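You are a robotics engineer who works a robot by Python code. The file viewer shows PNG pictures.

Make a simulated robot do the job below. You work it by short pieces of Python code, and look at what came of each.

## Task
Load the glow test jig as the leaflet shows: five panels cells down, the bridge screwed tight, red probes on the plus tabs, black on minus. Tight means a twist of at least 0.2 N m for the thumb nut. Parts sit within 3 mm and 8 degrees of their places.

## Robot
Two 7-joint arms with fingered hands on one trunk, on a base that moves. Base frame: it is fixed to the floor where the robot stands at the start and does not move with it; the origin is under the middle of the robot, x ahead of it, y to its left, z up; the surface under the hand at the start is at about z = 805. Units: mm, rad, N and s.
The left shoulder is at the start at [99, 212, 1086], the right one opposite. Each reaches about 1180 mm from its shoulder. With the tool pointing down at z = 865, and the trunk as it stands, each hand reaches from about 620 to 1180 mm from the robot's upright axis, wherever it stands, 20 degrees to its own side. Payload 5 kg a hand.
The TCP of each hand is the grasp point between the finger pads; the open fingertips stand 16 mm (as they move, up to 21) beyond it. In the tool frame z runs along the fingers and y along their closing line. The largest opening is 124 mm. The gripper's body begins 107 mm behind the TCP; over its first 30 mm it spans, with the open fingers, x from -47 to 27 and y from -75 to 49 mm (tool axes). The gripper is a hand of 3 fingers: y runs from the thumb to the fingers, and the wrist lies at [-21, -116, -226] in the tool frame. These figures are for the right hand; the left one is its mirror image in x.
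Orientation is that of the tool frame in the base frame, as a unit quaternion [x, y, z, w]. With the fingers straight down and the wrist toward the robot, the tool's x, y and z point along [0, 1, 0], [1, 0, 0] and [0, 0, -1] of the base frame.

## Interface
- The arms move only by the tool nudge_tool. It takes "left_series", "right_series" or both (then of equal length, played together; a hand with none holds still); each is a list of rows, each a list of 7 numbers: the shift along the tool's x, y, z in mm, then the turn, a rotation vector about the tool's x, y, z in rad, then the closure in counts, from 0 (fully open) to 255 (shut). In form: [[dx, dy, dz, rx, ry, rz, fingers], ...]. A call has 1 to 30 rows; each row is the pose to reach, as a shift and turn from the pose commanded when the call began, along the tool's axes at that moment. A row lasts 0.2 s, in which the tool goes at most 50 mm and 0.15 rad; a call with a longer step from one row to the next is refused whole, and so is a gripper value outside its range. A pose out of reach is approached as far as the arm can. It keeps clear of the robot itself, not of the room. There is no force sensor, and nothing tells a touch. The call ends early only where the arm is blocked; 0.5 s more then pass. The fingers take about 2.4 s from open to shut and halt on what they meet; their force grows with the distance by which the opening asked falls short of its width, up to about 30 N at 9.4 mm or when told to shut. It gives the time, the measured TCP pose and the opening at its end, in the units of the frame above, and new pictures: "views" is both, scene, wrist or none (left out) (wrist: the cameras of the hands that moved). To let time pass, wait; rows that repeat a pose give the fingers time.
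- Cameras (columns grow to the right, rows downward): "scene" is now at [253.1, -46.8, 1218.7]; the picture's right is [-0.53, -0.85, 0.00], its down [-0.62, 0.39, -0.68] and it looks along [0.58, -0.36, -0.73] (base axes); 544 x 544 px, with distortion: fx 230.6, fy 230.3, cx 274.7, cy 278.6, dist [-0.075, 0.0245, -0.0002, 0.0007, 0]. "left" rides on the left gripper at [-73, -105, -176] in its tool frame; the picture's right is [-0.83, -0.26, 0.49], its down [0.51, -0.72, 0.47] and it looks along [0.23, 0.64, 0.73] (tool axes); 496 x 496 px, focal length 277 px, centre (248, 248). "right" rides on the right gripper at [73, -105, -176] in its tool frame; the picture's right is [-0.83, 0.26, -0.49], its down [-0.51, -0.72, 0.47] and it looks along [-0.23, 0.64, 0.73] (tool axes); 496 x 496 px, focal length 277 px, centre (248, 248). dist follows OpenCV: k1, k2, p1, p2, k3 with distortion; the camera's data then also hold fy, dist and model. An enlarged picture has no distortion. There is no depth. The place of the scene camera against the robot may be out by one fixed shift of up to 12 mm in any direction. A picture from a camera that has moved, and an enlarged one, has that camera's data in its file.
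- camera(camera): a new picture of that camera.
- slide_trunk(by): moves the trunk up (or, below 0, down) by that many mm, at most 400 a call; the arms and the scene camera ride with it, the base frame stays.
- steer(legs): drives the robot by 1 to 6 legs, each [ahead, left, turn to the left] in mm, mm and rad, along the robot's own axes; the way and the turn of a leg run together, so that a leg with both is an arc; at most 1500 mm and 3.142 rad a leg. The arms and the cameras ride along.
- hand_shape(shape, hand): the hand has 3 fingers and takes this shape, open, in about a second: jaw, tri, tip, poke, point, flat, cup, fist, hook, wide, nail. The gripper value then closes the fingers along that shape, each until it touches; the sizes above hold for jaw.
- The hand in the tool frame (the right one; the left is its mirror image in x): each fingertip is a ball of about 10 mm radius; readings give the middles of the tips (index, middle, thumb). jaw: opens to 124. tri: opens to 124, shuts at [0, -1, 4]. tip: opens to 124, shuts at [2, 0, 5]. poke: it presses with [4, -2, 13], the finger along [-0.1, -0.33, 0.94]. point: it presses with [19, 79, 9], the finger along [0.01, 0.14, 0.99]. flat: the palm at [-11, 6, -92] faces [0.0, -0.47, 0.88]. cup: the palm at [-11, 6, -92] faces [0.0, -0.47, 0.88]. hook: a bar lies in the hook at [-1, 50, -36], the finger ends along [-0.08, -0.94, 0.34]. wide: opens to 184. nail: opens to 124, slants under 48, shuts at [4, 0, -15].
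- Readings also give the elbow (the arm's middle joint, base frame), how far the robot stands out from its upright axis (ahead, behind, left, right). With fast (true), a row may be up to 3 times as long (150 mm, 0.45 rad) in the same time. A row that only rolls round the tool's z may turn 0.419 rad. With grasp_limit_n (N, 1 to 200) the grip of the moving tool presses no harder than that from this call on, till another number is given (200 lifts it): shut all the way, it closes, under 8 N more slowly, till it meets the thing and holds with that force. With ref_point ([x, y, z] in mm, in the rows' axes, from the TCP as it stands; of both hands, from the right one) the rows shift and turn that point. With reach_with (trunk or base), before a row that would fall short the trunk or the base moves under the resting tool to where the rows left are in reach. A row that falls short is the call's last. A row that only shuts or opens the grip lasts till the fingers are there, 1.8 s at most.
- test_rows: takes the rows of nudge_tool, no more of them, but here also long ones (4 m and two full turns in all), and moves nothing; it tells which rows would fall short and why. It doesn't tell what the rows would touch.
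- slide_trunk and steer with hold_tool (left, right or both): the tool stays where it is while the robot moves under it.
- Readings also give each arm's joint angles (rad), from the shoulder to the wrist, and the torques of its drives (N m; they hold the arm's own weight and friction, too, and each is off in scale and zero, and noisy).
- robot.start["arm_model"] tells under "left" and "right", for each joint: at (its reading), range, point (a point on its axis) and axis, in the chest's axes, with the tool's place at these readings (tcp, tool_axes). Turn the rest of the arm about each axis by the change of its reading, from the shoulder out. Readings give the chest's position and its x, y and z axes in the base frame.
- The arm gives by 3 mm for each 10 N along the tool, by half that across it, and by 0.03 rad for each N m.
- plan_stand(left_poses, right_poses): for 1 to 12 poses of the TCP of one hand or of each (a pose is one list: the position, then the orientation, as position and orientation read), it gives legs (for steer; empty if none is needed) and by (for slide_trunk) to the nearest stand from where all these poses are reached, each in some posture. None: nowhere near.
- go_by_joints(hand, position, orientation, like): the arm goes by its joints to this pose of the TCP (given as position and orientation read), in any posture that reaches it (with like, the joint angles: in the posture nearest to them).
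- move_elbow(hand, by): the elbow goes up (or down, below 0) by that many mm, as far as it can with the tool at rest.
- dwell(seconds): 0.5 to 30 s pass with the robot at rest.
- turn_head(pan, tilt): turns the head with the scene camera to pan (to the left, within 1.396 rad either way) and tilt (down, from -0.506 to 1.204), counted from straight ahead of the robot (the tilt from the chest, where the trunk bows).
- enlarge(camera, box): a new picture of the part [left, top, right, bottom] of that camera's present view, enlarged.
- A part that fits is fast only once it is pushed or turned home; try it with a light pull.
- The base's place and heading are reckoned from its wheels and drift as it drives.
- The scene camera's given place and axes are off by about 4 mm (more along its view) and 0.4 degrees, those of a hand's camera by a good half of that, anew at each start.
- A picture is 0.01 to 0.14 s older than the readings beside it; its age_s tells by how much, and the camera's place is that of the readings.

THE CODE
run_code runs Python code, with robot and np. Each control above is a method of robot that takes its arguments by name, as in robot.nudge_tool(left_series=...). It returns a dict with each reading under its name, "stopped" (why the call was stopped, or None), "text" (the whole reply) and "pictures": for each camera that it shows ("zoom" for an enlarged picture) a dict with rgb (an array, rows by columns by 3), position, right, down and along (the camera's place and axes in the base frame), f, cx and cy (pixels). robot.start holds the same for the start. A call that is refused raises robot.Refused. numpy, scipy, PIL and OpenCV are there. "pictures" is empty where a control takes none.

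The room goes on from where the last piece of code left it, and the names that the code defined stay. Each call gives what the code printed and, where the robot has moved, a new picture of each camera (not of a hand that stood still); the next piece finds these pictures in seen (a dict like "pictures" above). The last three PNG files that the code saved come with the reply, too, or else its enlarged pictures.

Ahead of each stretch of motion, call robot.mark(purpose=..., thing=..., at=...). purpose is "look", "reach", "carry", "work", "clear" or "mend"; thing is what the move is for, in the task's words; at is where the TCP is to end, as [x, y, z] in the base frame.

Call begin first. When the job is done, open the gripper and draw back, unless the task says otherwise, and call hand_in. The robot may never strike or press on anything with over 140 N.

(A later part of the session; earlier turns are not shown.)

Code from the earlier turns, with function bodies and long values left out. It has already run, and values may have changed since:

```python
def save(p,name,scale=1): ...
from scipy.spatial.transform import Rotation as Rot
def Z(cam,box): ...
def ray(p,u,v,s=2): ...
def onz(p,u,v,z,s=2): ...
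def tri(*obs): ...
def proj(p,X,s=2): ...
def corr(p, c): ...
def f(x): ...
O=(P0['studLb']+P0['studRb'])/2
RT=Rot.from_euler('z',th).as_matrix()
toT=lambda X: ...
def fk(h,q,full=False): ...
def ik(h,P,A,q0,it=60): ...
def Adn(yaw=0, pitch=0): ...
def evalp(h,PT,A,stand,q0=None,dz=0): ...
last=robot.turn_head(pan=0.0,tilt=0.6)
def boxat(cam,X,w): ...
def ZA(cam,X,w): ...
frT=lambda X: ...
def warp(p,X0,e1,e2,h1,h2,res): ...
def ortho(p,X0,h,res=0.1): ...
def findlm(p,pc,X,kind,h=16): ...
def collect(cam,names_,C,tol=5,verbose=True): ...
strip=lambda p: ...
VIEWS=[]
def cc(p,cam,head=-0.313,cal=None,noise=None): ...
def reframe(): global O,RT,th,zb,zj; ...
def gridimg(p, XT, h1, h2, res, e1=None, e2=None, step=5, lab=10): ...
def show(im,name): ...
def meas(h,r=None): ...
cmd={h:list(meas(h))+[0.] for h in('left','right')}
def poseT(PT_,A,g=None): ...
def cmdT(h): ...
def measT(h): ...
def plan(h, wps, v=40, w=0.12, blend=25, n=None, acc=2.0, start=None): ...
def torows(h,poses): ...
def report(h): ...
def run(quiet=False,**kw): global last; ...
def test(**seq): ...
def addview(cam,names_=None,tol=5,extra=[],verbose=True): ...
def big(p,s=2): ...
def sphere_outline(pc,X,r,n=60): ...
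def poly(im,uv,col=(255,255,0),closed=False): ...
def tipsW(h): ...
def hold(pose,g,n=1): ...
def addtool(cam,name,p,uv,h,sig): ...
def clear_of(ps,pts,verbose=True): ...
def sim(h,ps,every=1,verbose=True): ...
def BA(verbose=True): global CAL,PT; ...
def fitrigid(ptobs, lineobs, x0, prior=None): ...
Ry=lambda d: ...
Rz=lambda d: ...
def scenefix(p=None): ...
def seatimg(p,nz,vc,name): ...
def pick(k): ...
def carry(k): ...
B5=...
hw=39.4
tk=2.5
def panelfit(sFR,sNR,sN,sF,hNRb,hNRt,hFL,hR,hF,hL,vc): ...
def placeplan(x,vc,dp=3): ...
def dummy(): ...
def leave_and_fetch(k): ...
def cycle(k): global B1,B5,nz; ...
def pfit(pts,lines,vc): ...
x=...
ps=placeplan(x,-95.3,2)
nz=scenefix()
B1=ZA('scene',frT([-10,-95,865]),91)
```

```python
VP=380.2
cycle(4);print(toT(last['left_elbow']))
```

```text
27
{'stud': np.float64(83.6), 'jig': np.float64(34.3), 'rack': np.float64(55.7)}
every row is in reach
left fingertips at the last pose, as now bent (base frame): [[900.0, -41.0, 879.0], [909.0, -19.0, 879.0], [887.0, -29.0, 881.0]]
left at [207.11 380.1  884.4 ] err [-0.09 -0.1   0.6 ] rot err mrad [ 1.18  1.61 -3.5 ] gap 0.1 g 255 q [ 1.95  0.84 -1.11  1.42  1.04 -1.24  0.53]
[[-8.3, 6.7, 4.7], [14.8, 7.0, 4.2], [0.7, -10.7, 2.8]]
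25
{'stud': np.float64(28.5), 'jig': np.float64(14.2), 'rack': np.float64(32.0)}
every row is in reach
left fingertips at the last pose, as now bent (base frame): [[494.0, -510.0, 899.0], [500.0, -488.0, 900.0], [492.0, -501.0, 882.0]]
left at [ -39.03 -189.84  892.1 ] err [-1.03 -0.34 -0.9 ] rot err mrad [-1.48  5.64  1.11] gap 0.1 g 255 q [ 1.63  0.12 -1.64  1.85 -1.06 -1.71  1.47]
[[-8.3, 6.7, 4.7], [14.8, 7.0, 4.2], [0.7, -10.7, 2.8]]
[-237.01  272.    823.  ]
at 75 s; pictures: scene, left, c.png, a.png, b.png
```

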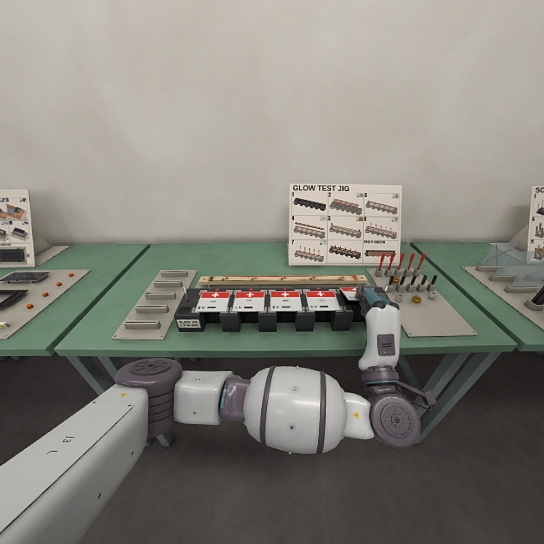

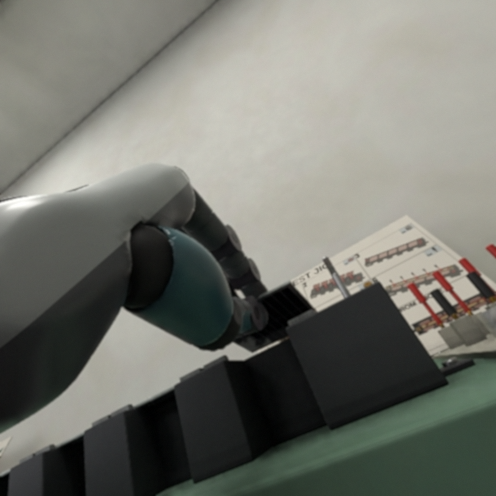

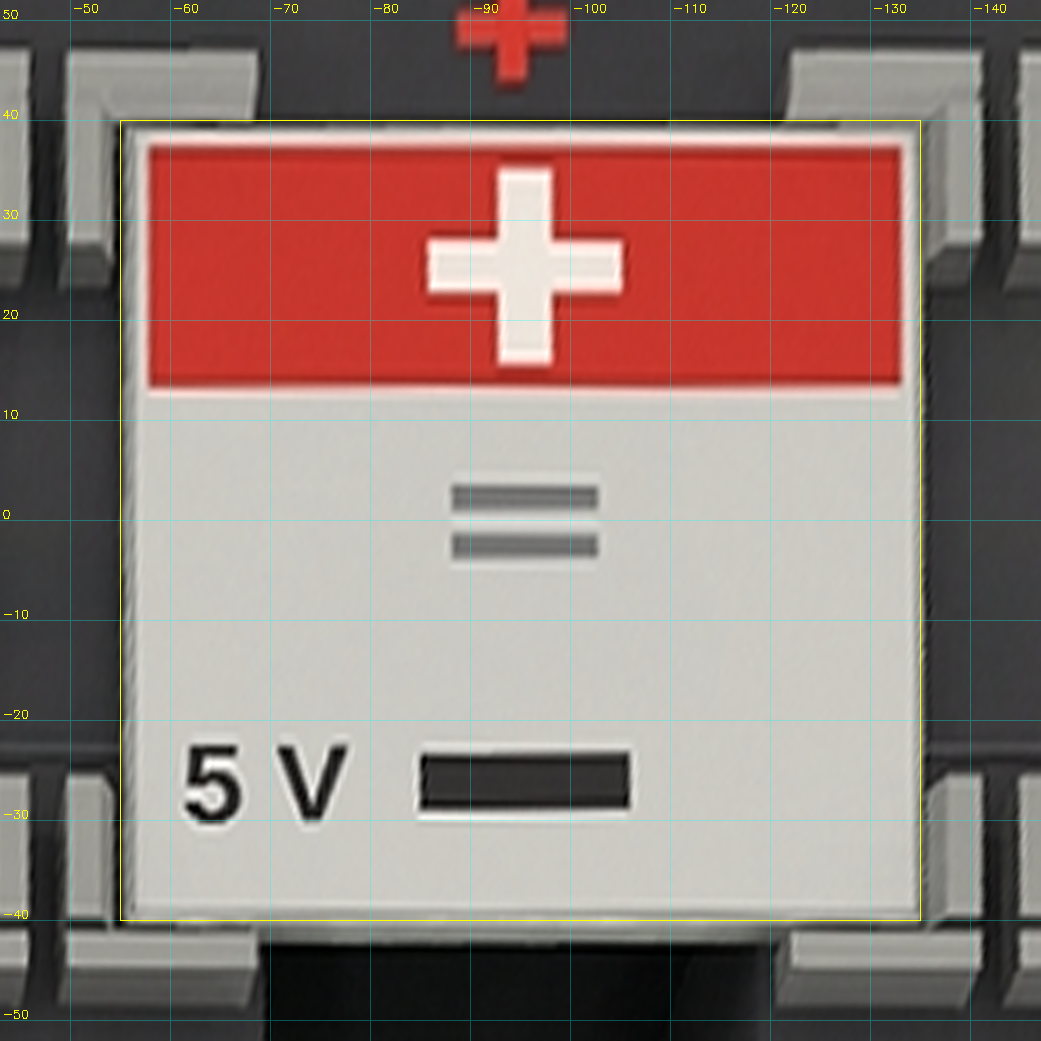

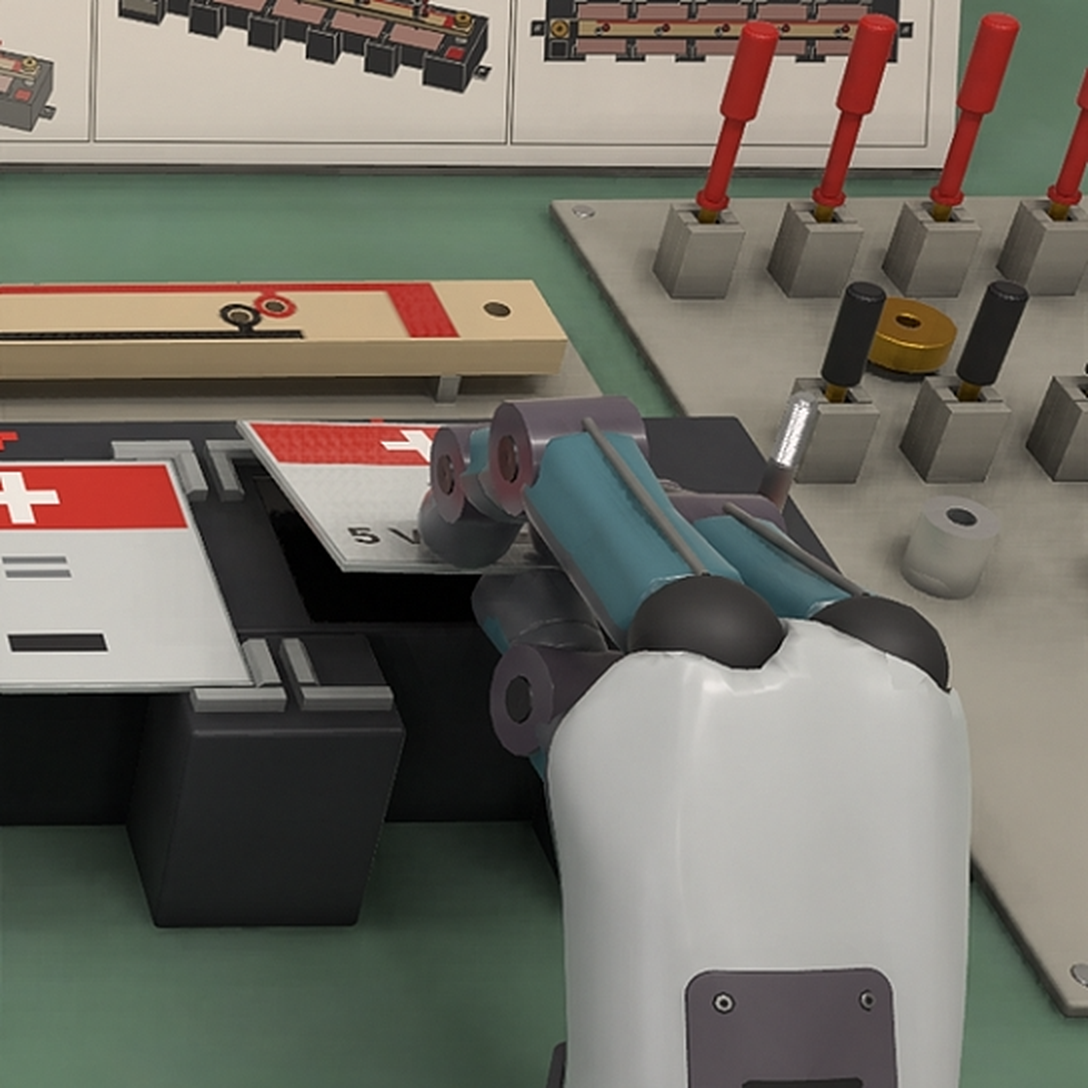

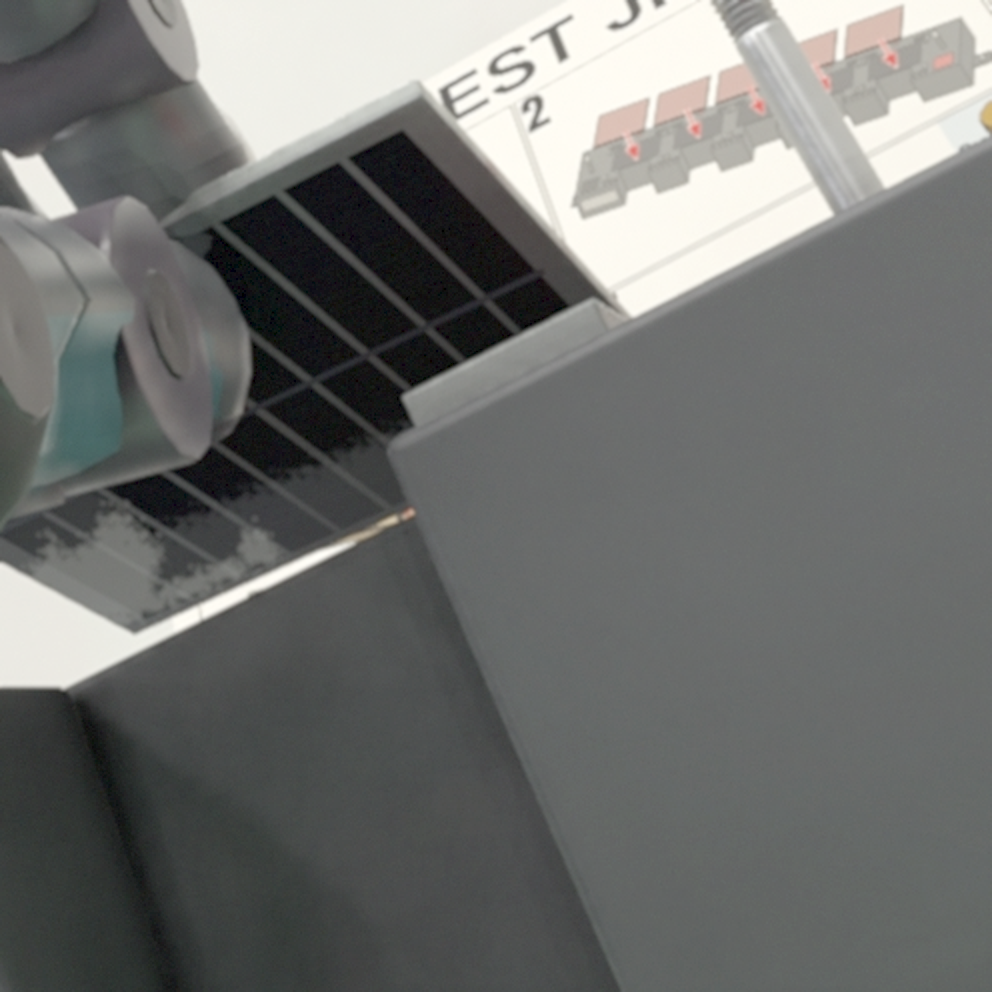

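```python
x=pfit([('s','FLt',(238,422)),('s','NLt',(344,563)),('h','NRb',(424,95)),('h','NRt',(416,80)),('h','FLb',(135,633))],
 [('s','NLt','NRt',(540,568)),('s','FLt','FRt',(440,425)),('h','NRb','FRb',(608,301)),('h','NLb','FLb',(0,561)),('h','FLb','FRb',(412,507))],-190)
ps=placeplan(x,-190.3,2)
B6=Z('left',[295,240,378,323]);save(B6,'a.png',2)
b6=cc(B6,'left');show(gridimg(b6,[0,-258.7,885],22,28,0.055,e1=[0,-1,0],e2=[0,0,-1],step=5,lab=5),'b.png')
B7=Z('left',[376,235,496,355]);save(B7,'c.png',2)
```

```text
pose [  -1.92 -188.94  881.61] [ 1.87 14.35  0.19] res [ 2.4 -1.3  2.8 -0.3 -0.4  2.2 -0.4 -1.4 -0.3  0.9  1.2  0.9  0.2 -0.9  0.1]
[array([  36.28, -149.27,  873.14]), array([  36.22, -228.03,  870.56]), array([ -40.07, -149.85,  892.66]), array([ -40.13, -228.61,  890.07])]
tilt 14.3 yaw 0.44 roll 1.88 grip depth 5.2 w [ -35.35 -189.59  880.88] [ -37.57 -190.19  862.26] nail u -23.2
at 75 s; pictures: a.png, b.png, c.png
```

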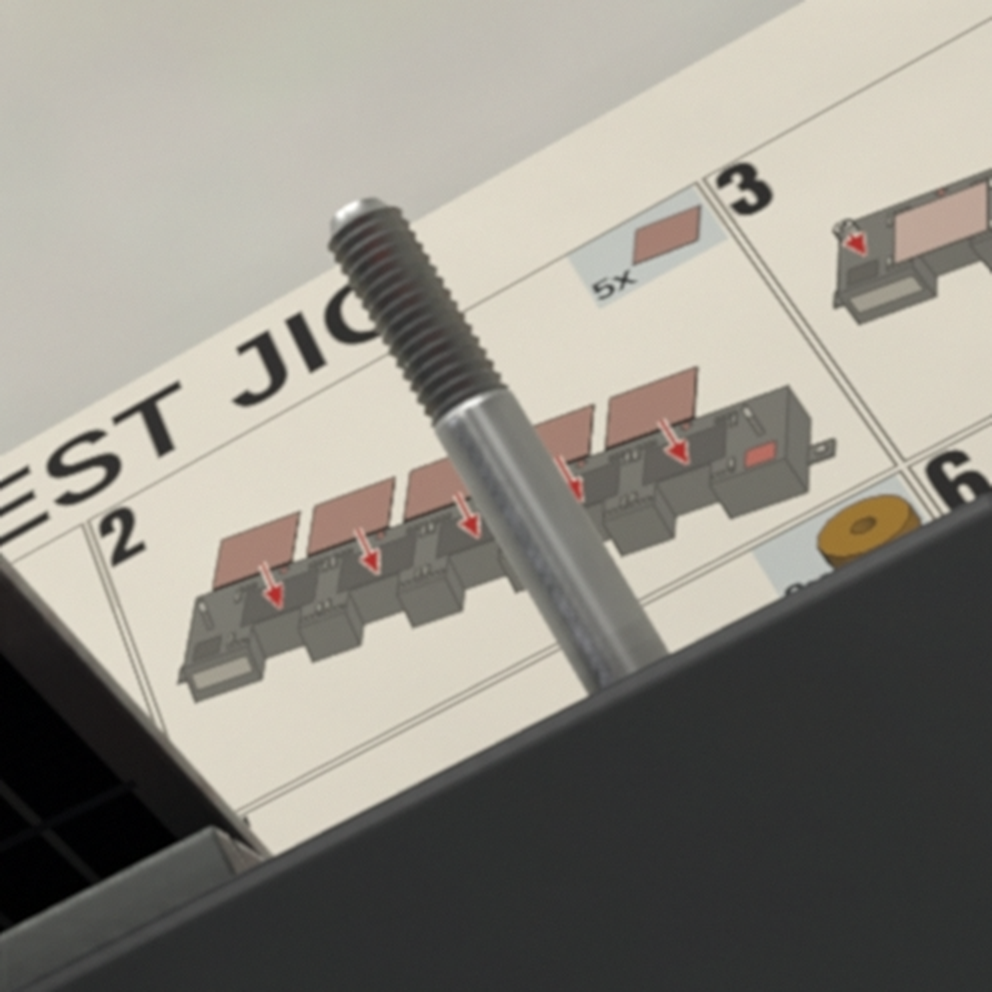

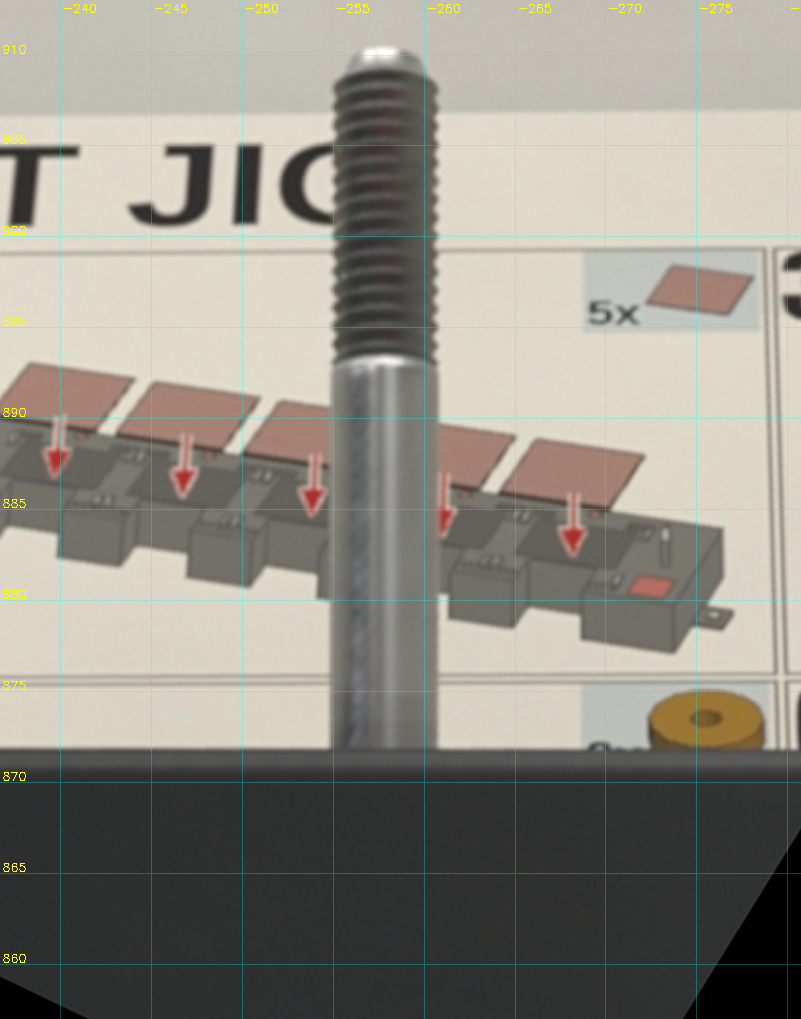

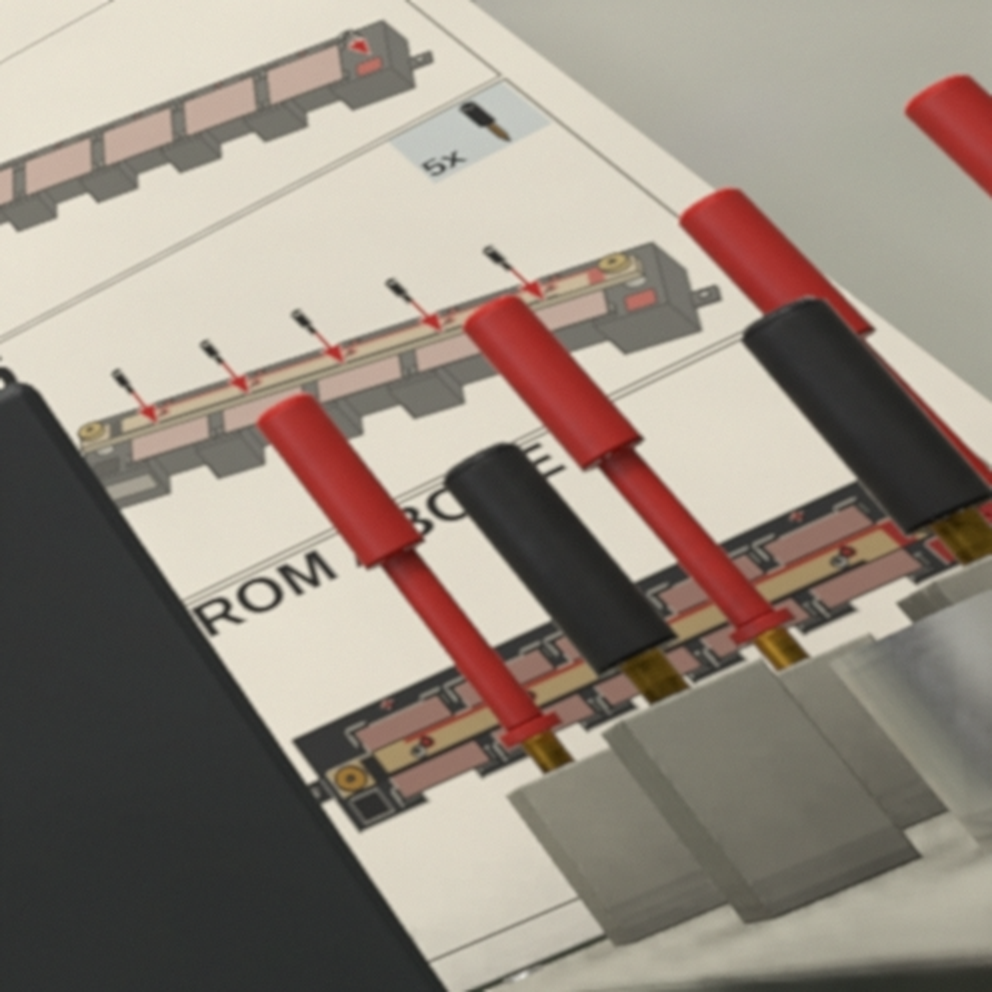

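```python
ps=placeplan(x,-190.0,2)
run(left=ps);print(last['left_fingertips'],toT(last['left_elbow']))
nz=scenefix();B1=ZA('scene',frT([-10,-190,865]),91);seatimg(B1,nz,-190,'a.png')
T1=ZA('scene',frT([130,-385,830]),91);save(T1,'b.png',2);nzT=nz
T2=ZA('right',frT([130,-385,830]),130);save(T2,'c.png',2)
```

```text
tilt 14.3 yaw 0.44 roll 1.88 grip depth 5.2 w [ -35.35 -189.29  880.88] [ -37.57 -189.89  862.26] nail u -23.2
left at [ -38.58 -191.58  863.2 ] err [-1.02 -1.7   0.94] rot err mrad [ 0.05 -5.71  1.67] gap 0.1 g 255 q [ 1.55  0.12 -1.63  1.78 -1.17 -1.67  1.54]
[[-8.3, 6.7, 4.7], [14.8, 7.0, 4.2], [0.7, -10.7, 2.8]] [-257.81  272.43  794.1 ]
at 76 s; pictures: scene, left, a.png, b.png, c.png
```

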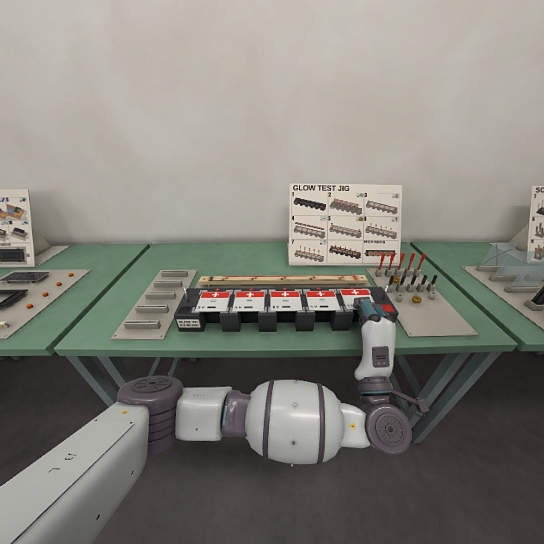

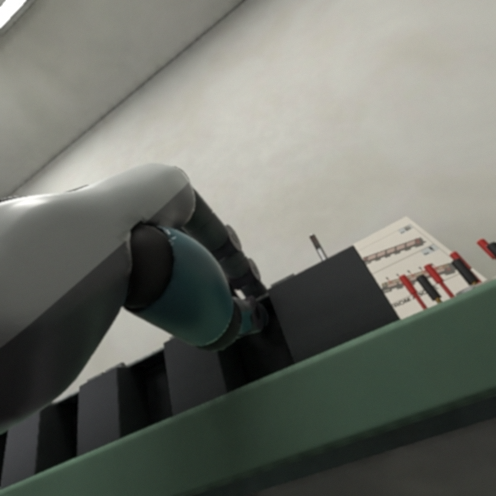

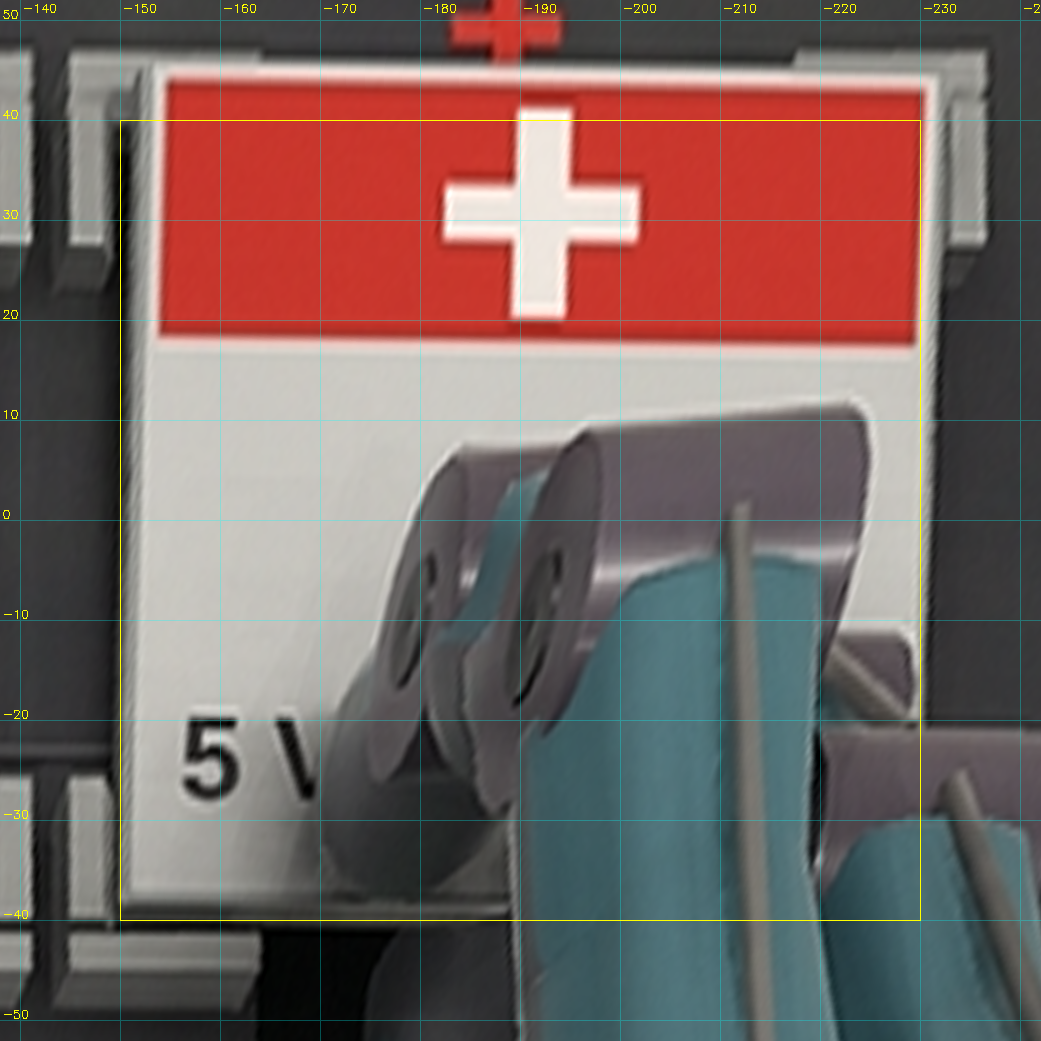

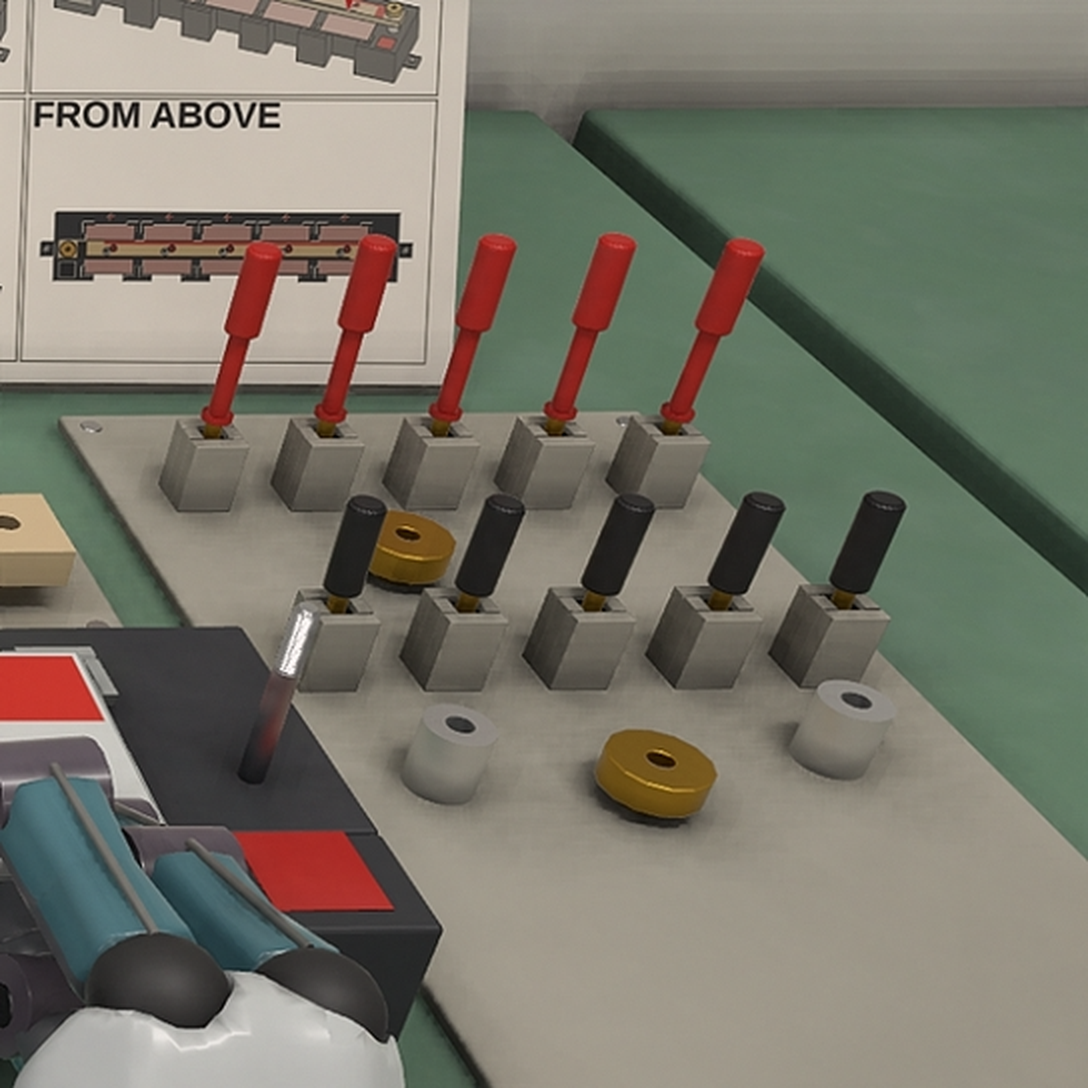

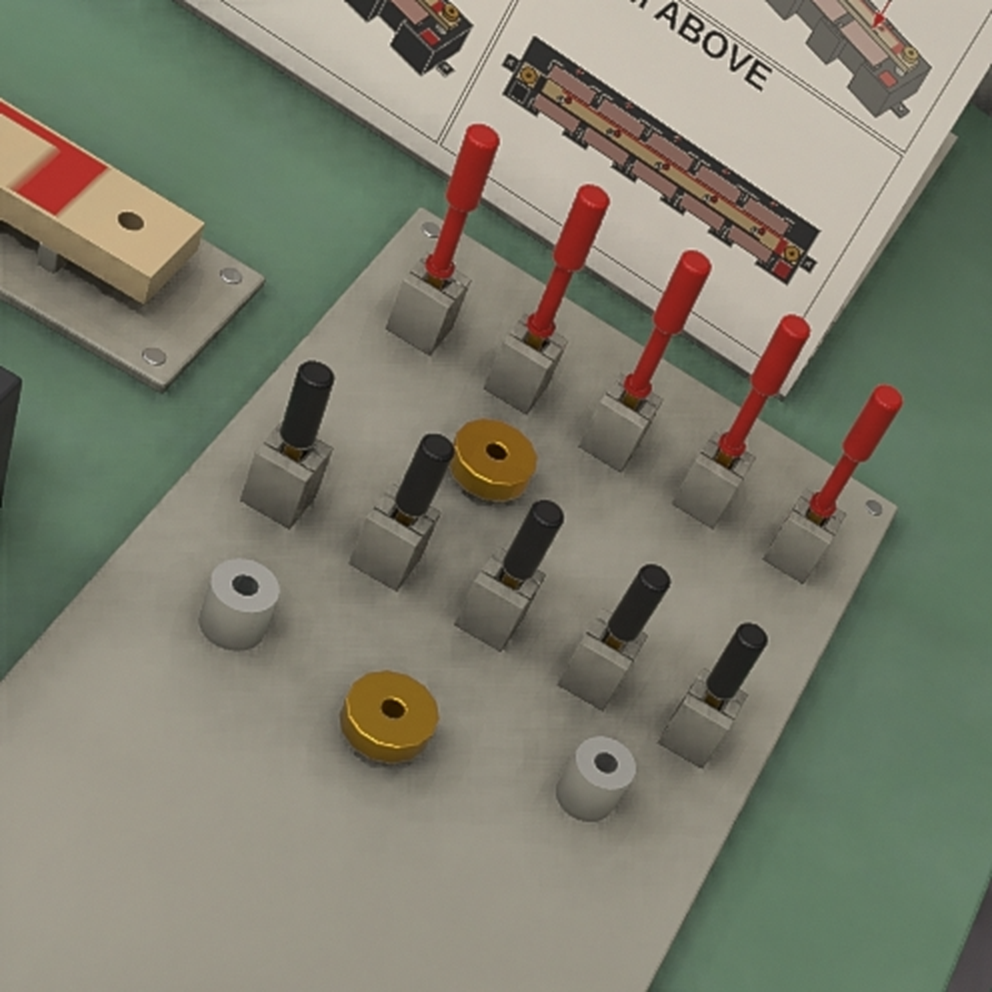

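```python
robot.mark(purpose='mend',thing='fifth panel',at=list(frT([-39.2,-190,862.3])))
c0,Ac=cmdT('left')
ps=plan('left',[poseT(c0+[-1.7,0,0],Rz(0.8)@Ac)],n=2)
run(left=ps);print(last['left_fingertips'])
nz=scenefix();B1=ZA('scene',frT([-10,-190,865]),91);seatimg(B1,nz,-190,'a.png')
```

```text
left at [ -40.78 -192.28  863.9 ] err [-1.51 -2.39  1.64] rot err mrad [ 0.45 -1.52  1.78] gap 0.1 g 255 q [ 1.55  0.12 -1.62  1.78 -1.18 -1.68  1.53]
[[-8.3, 6.7, 4.7], [14.8, 7.0, 4.2], [0.7, -10.7, 2.8]]
at 77 s; pictures: scene, a.png
```

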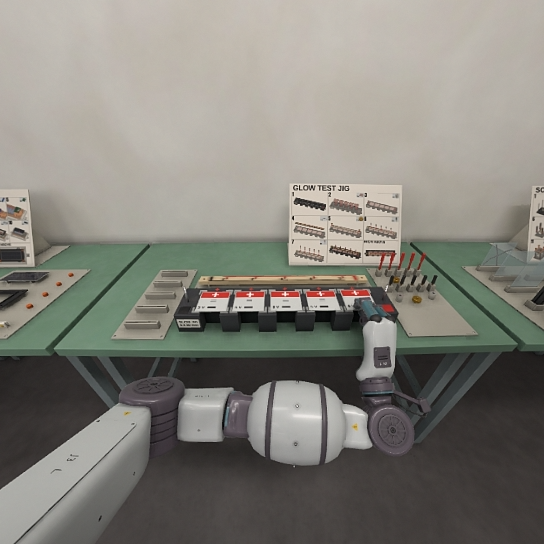

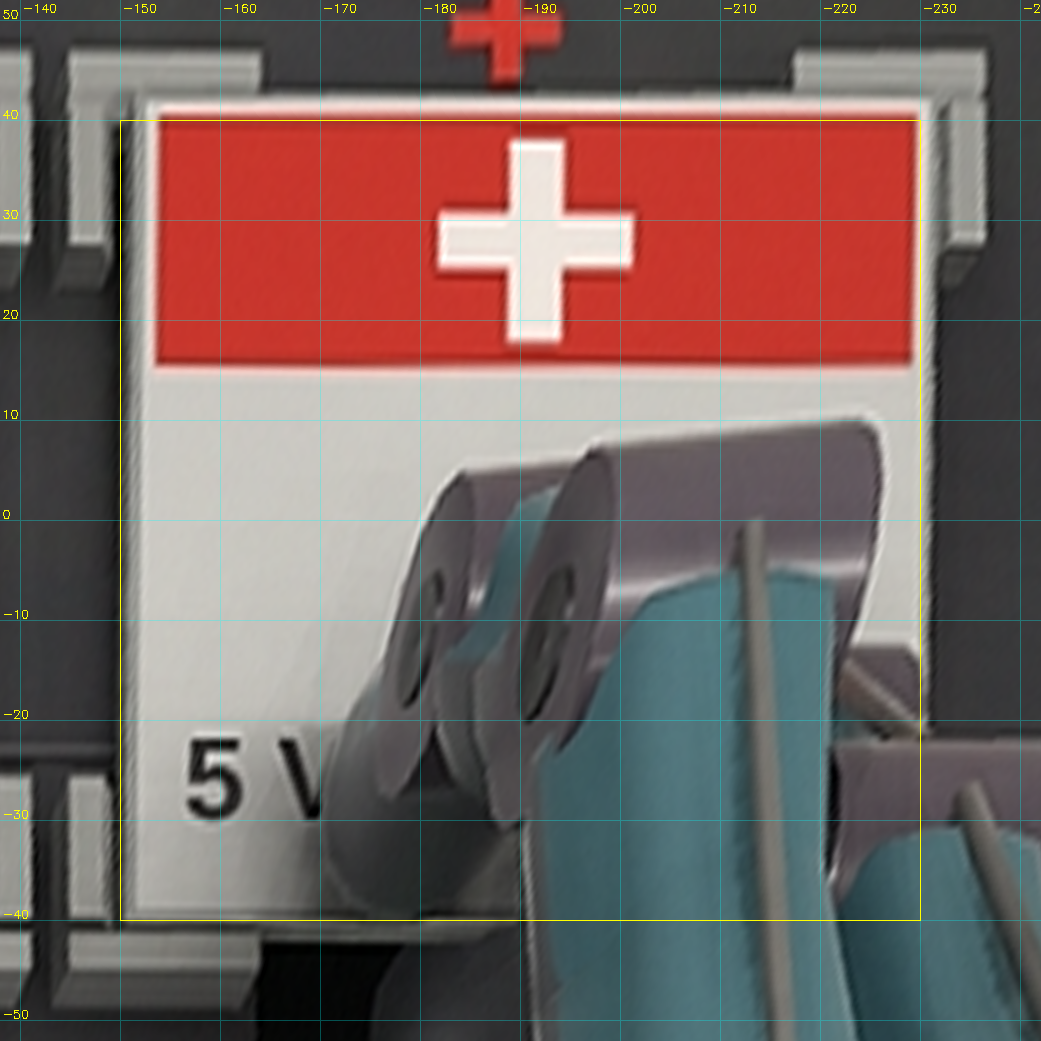

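```python
addview('right',verbose=True);nzR=None
BA();reframe()
nzR=VIEWS[-1]['nz'];t1=cc(T1,'scene',noise=nzT);t2=cc(T2,'right',noise=nzR)
items={'spA':((460,724),(245,586)),'spB':((856,701),(606,763)),'nutA':((660,760),(394,709)),'nutB':((408,534),(497,451)),
'k1':((369,504),(316,374)),'k2':((506,503),(437,447)),'k3':((635,503),(547,513)),'k4':((763,501),(654,576)),'k5':((884,501),(751,636)),
'd1':((264,251),(483,137)),'d2':((378,243),(593,196)),'d3':((497,242),(695,263)),'d4':((617,242),(794,327)),'d5':((745,247),(887,397))}
IT={}
for n,(a,b) in items.items():
    X,e=tri((t1,)+a,(t2,)+b);IT[n]=toT(X);print(n,toT(X),e)
print('plate',toT(tri((t1,91,427),(t2,430,231))[0]),toT(tri((t1,177,510),(t2,431,352))[0]))
def sideimg(pc,XT,h1,h2,res,**k):
    d=toT(pc['position'])-XT;d[2]=0;d/=np.linalg.norm(d);e1=np.cross([0,0,1.],d)
    im,G,ok=warp(pc,frT(XT),RT@e1,[0,0,-1],h1,h2,res);im=np.ascontiguousarray(im);return im
def circ(c,r,ax=(0,0,1),n=50):
    ax=np.array(ax,float);ax/=np.linalg.norm(ax);a=np.cross(ax,[1,0.01,0]);a/=np.linalg.norm(a);b=np.cross(ax,a);t=np.linspace(0,2*np.pi,n)
    return np.array(c)+r*(np.outer(np.cos(t),a)+np.outer(np.sin(t),b))
def frTs(X): return O+np.array(X)@RT.T
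for pc,nm in((t1,'a.png'),(t2,'b.png')):
    im=big(pc)
    for n in('spA','spB'):
        for dz in(0,-20): poly(im,proj(pc,frTs(circ(IT[n]+[0,0,dz],9))))
    for n in('nutA','nutB'):
        for dz,r in((0,13),(-9,14)): poly(im,proj(pc,frTs(circ(IT[n]+[0,0,dz],r))))
    for n in('k3','d3'):
        for dz,r in((0,4.5),(-26,4.5)): poly(im,proj(pc,frTs(circ(IT[n]+[0,0,dz],r))))
    show(im,nm)
```

```text
right r4 [-1.77 -1.94  0.  ] 21.8
right plus5 [-1.38 -1.66 -0.  ] 61.0
right r5 [-1.81 -1.69 -0.  ] 21.5
right bhR [-1.8  -1.51 -0.  ] 38.8
right sq [-1.26 -1.43  0.  ] 677.5
chi2 82.1 worst (np.float64(2.8), 'fv', 1, 30)
scene [ 3.81  0.7  -2.18  2.93  2.39  5.97] sd [1.57 1.97 2.18 1.58 1.29 0.95]
left [-0.32  1.5   0.13  1.17  0.1   1.2 ] sd [1.03 0.81 0.63 1.25 1.41 1.25]
right [ 0.65 -0.42  6.56 -0.3   1.42  2.86] sd [1.15 1.01 1.06 1.58 1.63 1.4 ]
shift [-1.32 -1.98  7.71] sd plus3 [0.78 1.12 0.58]
theta -17.602 O [ 585.01 -331.06    0.  ] zj 859.25 zb 825.91 pitch 95.03
spA [  61.6  -347.14  824.04] [0.24 0.24]
spB [  70.58 -456.52  823.79] [0.01 0.01]
nutA [  54.56 -398.15  817.4 ] [0.01 0.01]
nutB [ 158.72 -379.12  817.96] [0.03 0.03]
k1 [ 110.18 -333.79  861.12] [0.14 0.14]
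k2 [ 110.46 -371.06  860.81] [0.23 0.23]
k3 [ 110.53 -405.99  860.58] [0.1 0.1]
k4 [ 110.8  -440.7   860.74] [0.08 0.08]
k5 [ 110.48 -473.38  860.56] [0.16 0.16]
d1 [ 197.77 -333.06  891.03] [0.25 0.25]
d2 [ 201.43 -367.72  891.55] [0.13 0.13]
d3 [ 201.47 -402.72  891.34] [0.36 0.36]
d4 [ 201.07 -437.57  891.42] [0.21 0.21]
d5 [ 196.72 -472.5   891.78] [0.23 0.23]
plate [ 240.82 -317.73  804.06] [ 209.64 -338.37  789.86]
at 77 s; pictures: a.png, b.png
```

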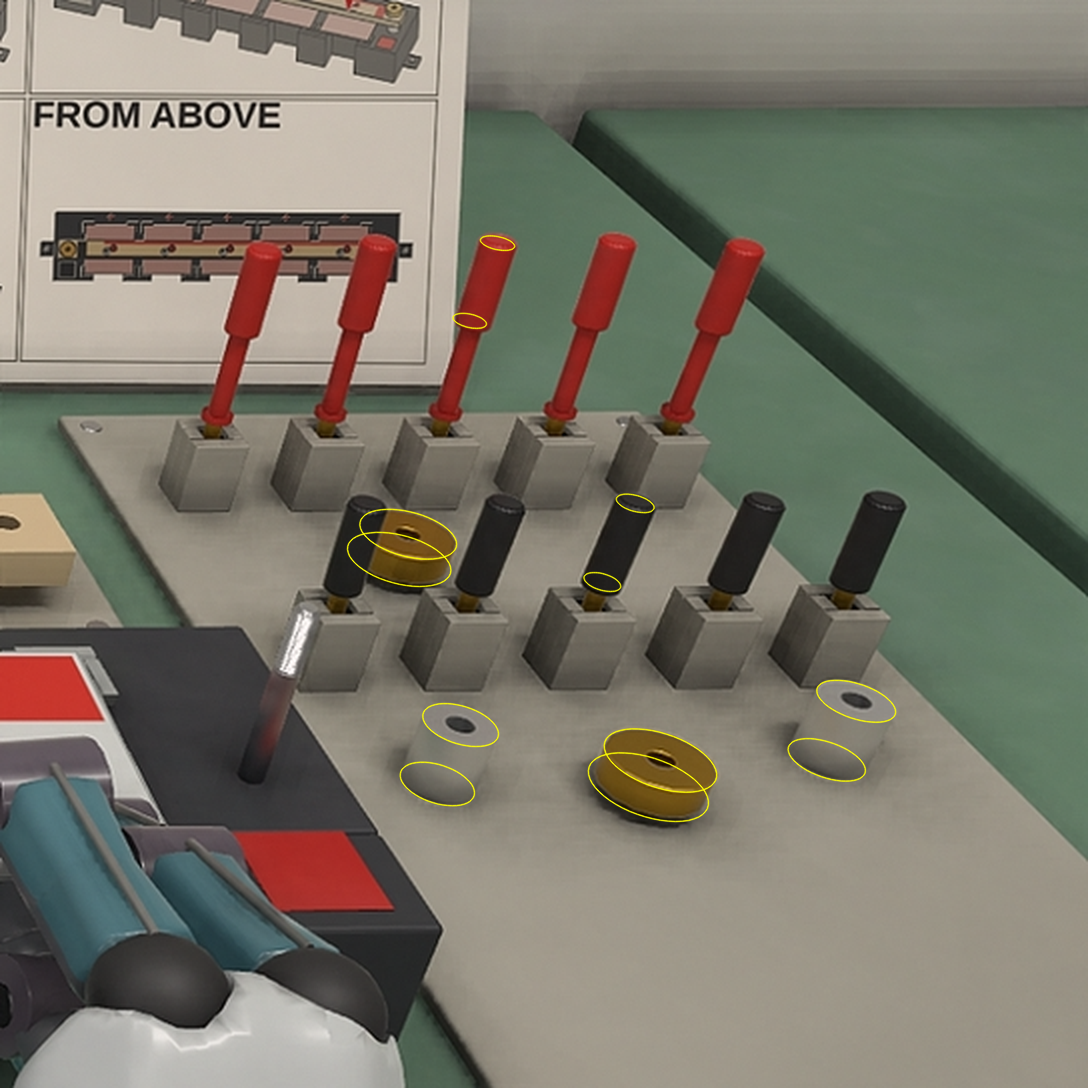

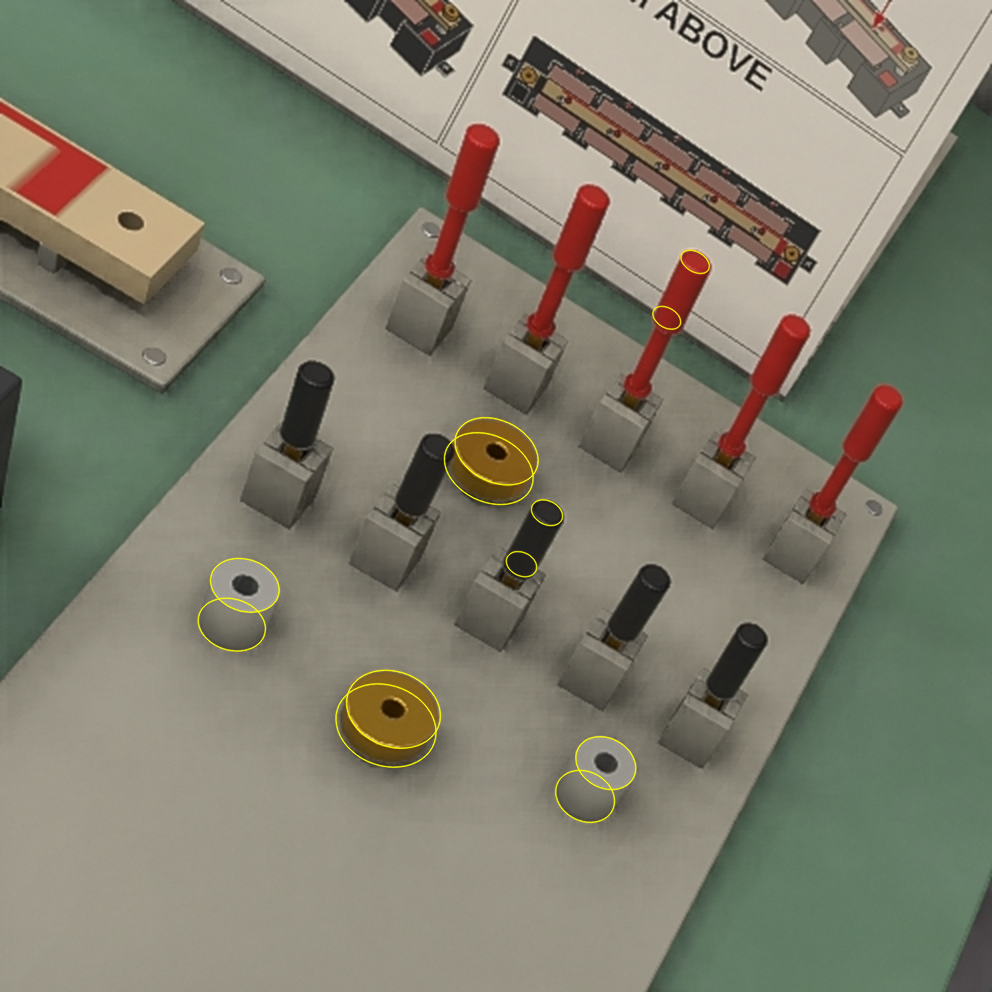

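```python
robot.mark(purpose='clear',thing='fifth panel',at=list(frT([100,450,990])))
run(left=hold(cmd['left'],226,1))
nz=scenefix();B1=ZA('scene',frT([-10,-190,865]),91);seatimg(B1,nz,-190,'a.png')
robot.mark(purpose='reach',thing='first spacer',at=list(frT(IT['spA']+[0,0,-3])))
last=robot.hand_shape(shape='tri',hand='right');print(last['right_fingertips'],last['right_finger_gap']);report('right')
```

```text
left at [ -40.98 -190.97  862.4 ] err [-1.37 -1.19  0.14] rot err mrad [-0.35  2.5  -0.51] gap 15.2 g 226 q [ 1.55  0.12 -1.62  1.78 -1.17 -1.68  1.53]
[[12.0, 71.6, 4.3], [-13.2, 71.9, 5.5], [-0.4, -72.5, 1.6]] 122.5
right at [-207.1  -520.85 1170.7 ] err [0.1  0.03 0.  ] rot err mrad [0. 0. 0.] gap 122.5 g 0 q [ 0.73  1.51  0.71  1.95  1.58 -1.74  0.34]
at 79 s; pictures: scene, left, a.png
```

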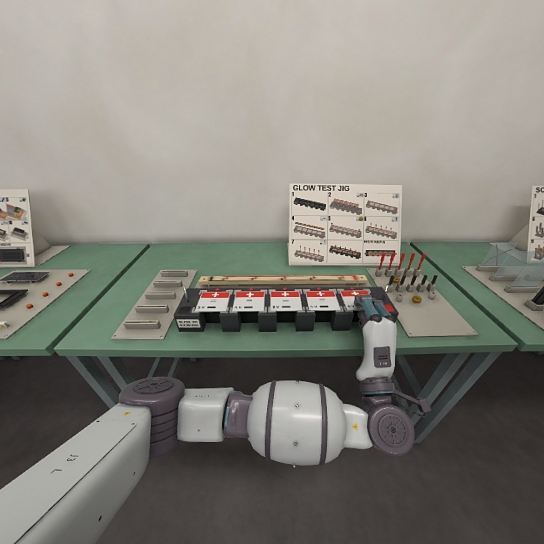

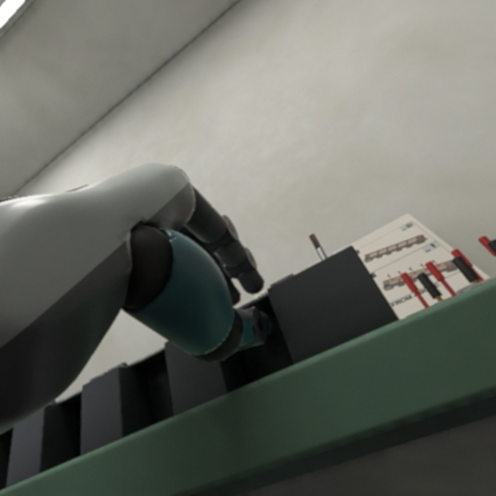

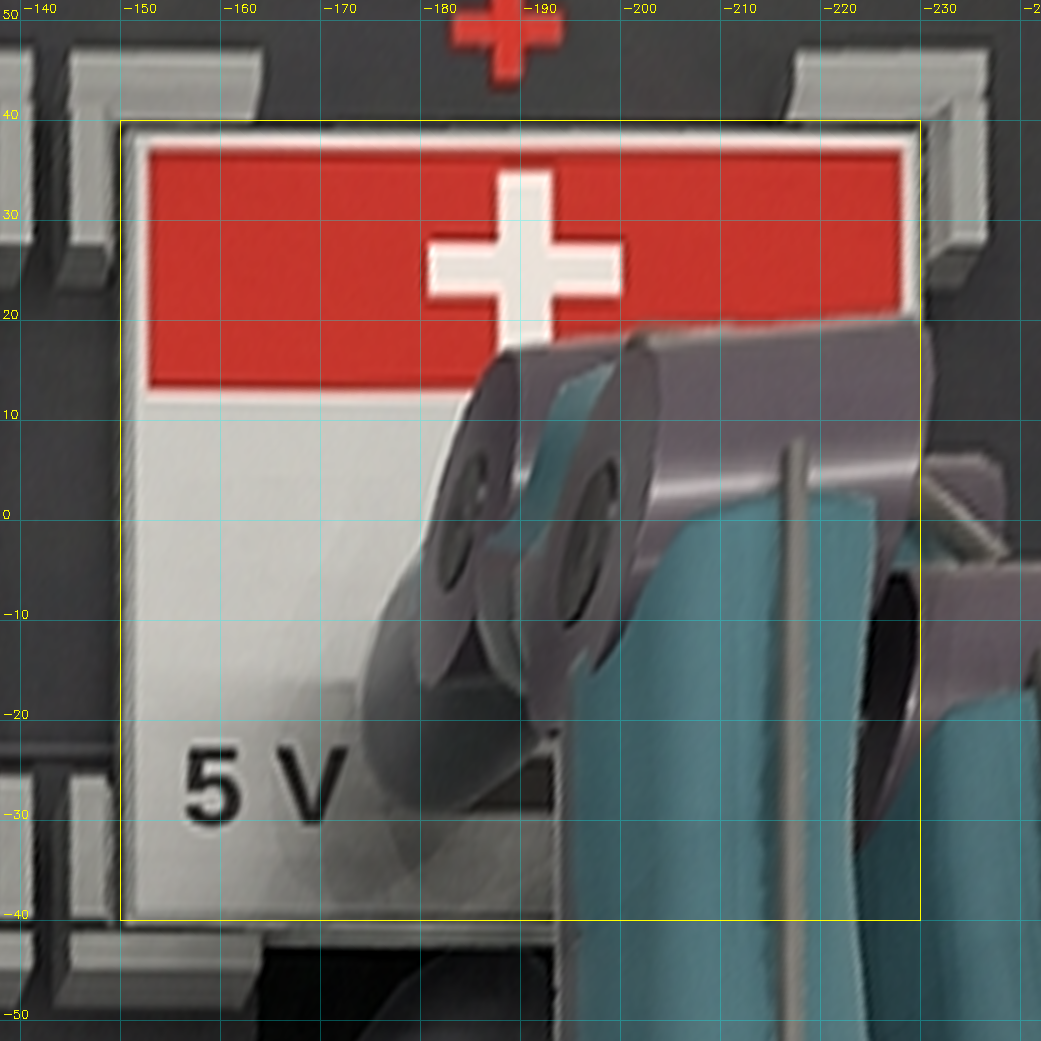

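```python
c0,Ac=cmdT('left');v0=c0[1]
pl=plan('left',[poseT(c0+[-28,0,1],Ac,220)+(14,),poseT([c0[0]-26,v0,915],Adn(0,80),205)+(25,),poseT([-15,v0+110,975],Adn(0,62),190),poseT([110,430,985],Adn(0,0),165)])
sp=IT['spA']
pr=plan('right',[poseT([sp[0]-12,sp[1]-12,930],Adn(76),170),poseT([sp[0],sp[1],875],Adn(80),185)+(25,)])
pr=[tuple(cmd['right'])]*(len(pl)-len(pr))+pr
print(len(pl),len(pr));sim('right',pr,3);r=test(left=pl,right=pr)
```

```text
23 23
0 [-207. -521. 1171.] [ 0.69  1.51  0.75  1.95  1.58 -1.74  0.34] 0.0 0.27 [-615. -653. 1082.]
3 [-207. -521. 1171.] [ 0.57  1.51  0.86  1.95  1.59 -1.73  0.34] 0.0 0.28 [-618. -653. 1085.]
6 [-207. -521. 1171.] [ 0.49  1.52  0.94  1.95  1.59 -1.72  0.34] 0.0 0.28 [-620. -653. 1087.]
9 [-164. -493. 1130.] [ 0.38  1.55  0.88  1.93  1.69 -1.53  0.16] 0.0 0.47 [-615. -652. 1099.]
12 [ -97. -451. 1067.] [ 0.25  1.69  0.74  1.84  1.91 -1.25 -0.21] 0.0 0.68 [-587. -646. 1152.]
15 [ -30. -409. 1005.] [-0.08  1.88  0.81  1.68  2.19 -1.09 -0.67] 0.0 0.67 [-512. -622. 1199.]
18 [  36. -368.  942.] [-0.47  2.05  1.07  1.46  2.35 -1.17 -1.08] 0.0 0.51 [-411. -584. 1184.]
21 [  60. -348.  881.] [-0.65  2.13  1.16  1.37  2.37 -1.18 -1.25] 0.0 0.44 [-369. -564. 1154.]
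every row is in reach
left fingertips at the last pose, as now bent (base frame): [[833.0, 32.0, 980.0], [840.0, 54.0, 981.0], [802.0, 50.0, 982.0]]
right fingertips at the last pose, as now bent (base frame): [[561.0, -612.0, 871.0], [584.0, -623.0, 870.0], [506.0, -745.0, 873.0]]
at 79 s; pictures: scene
```

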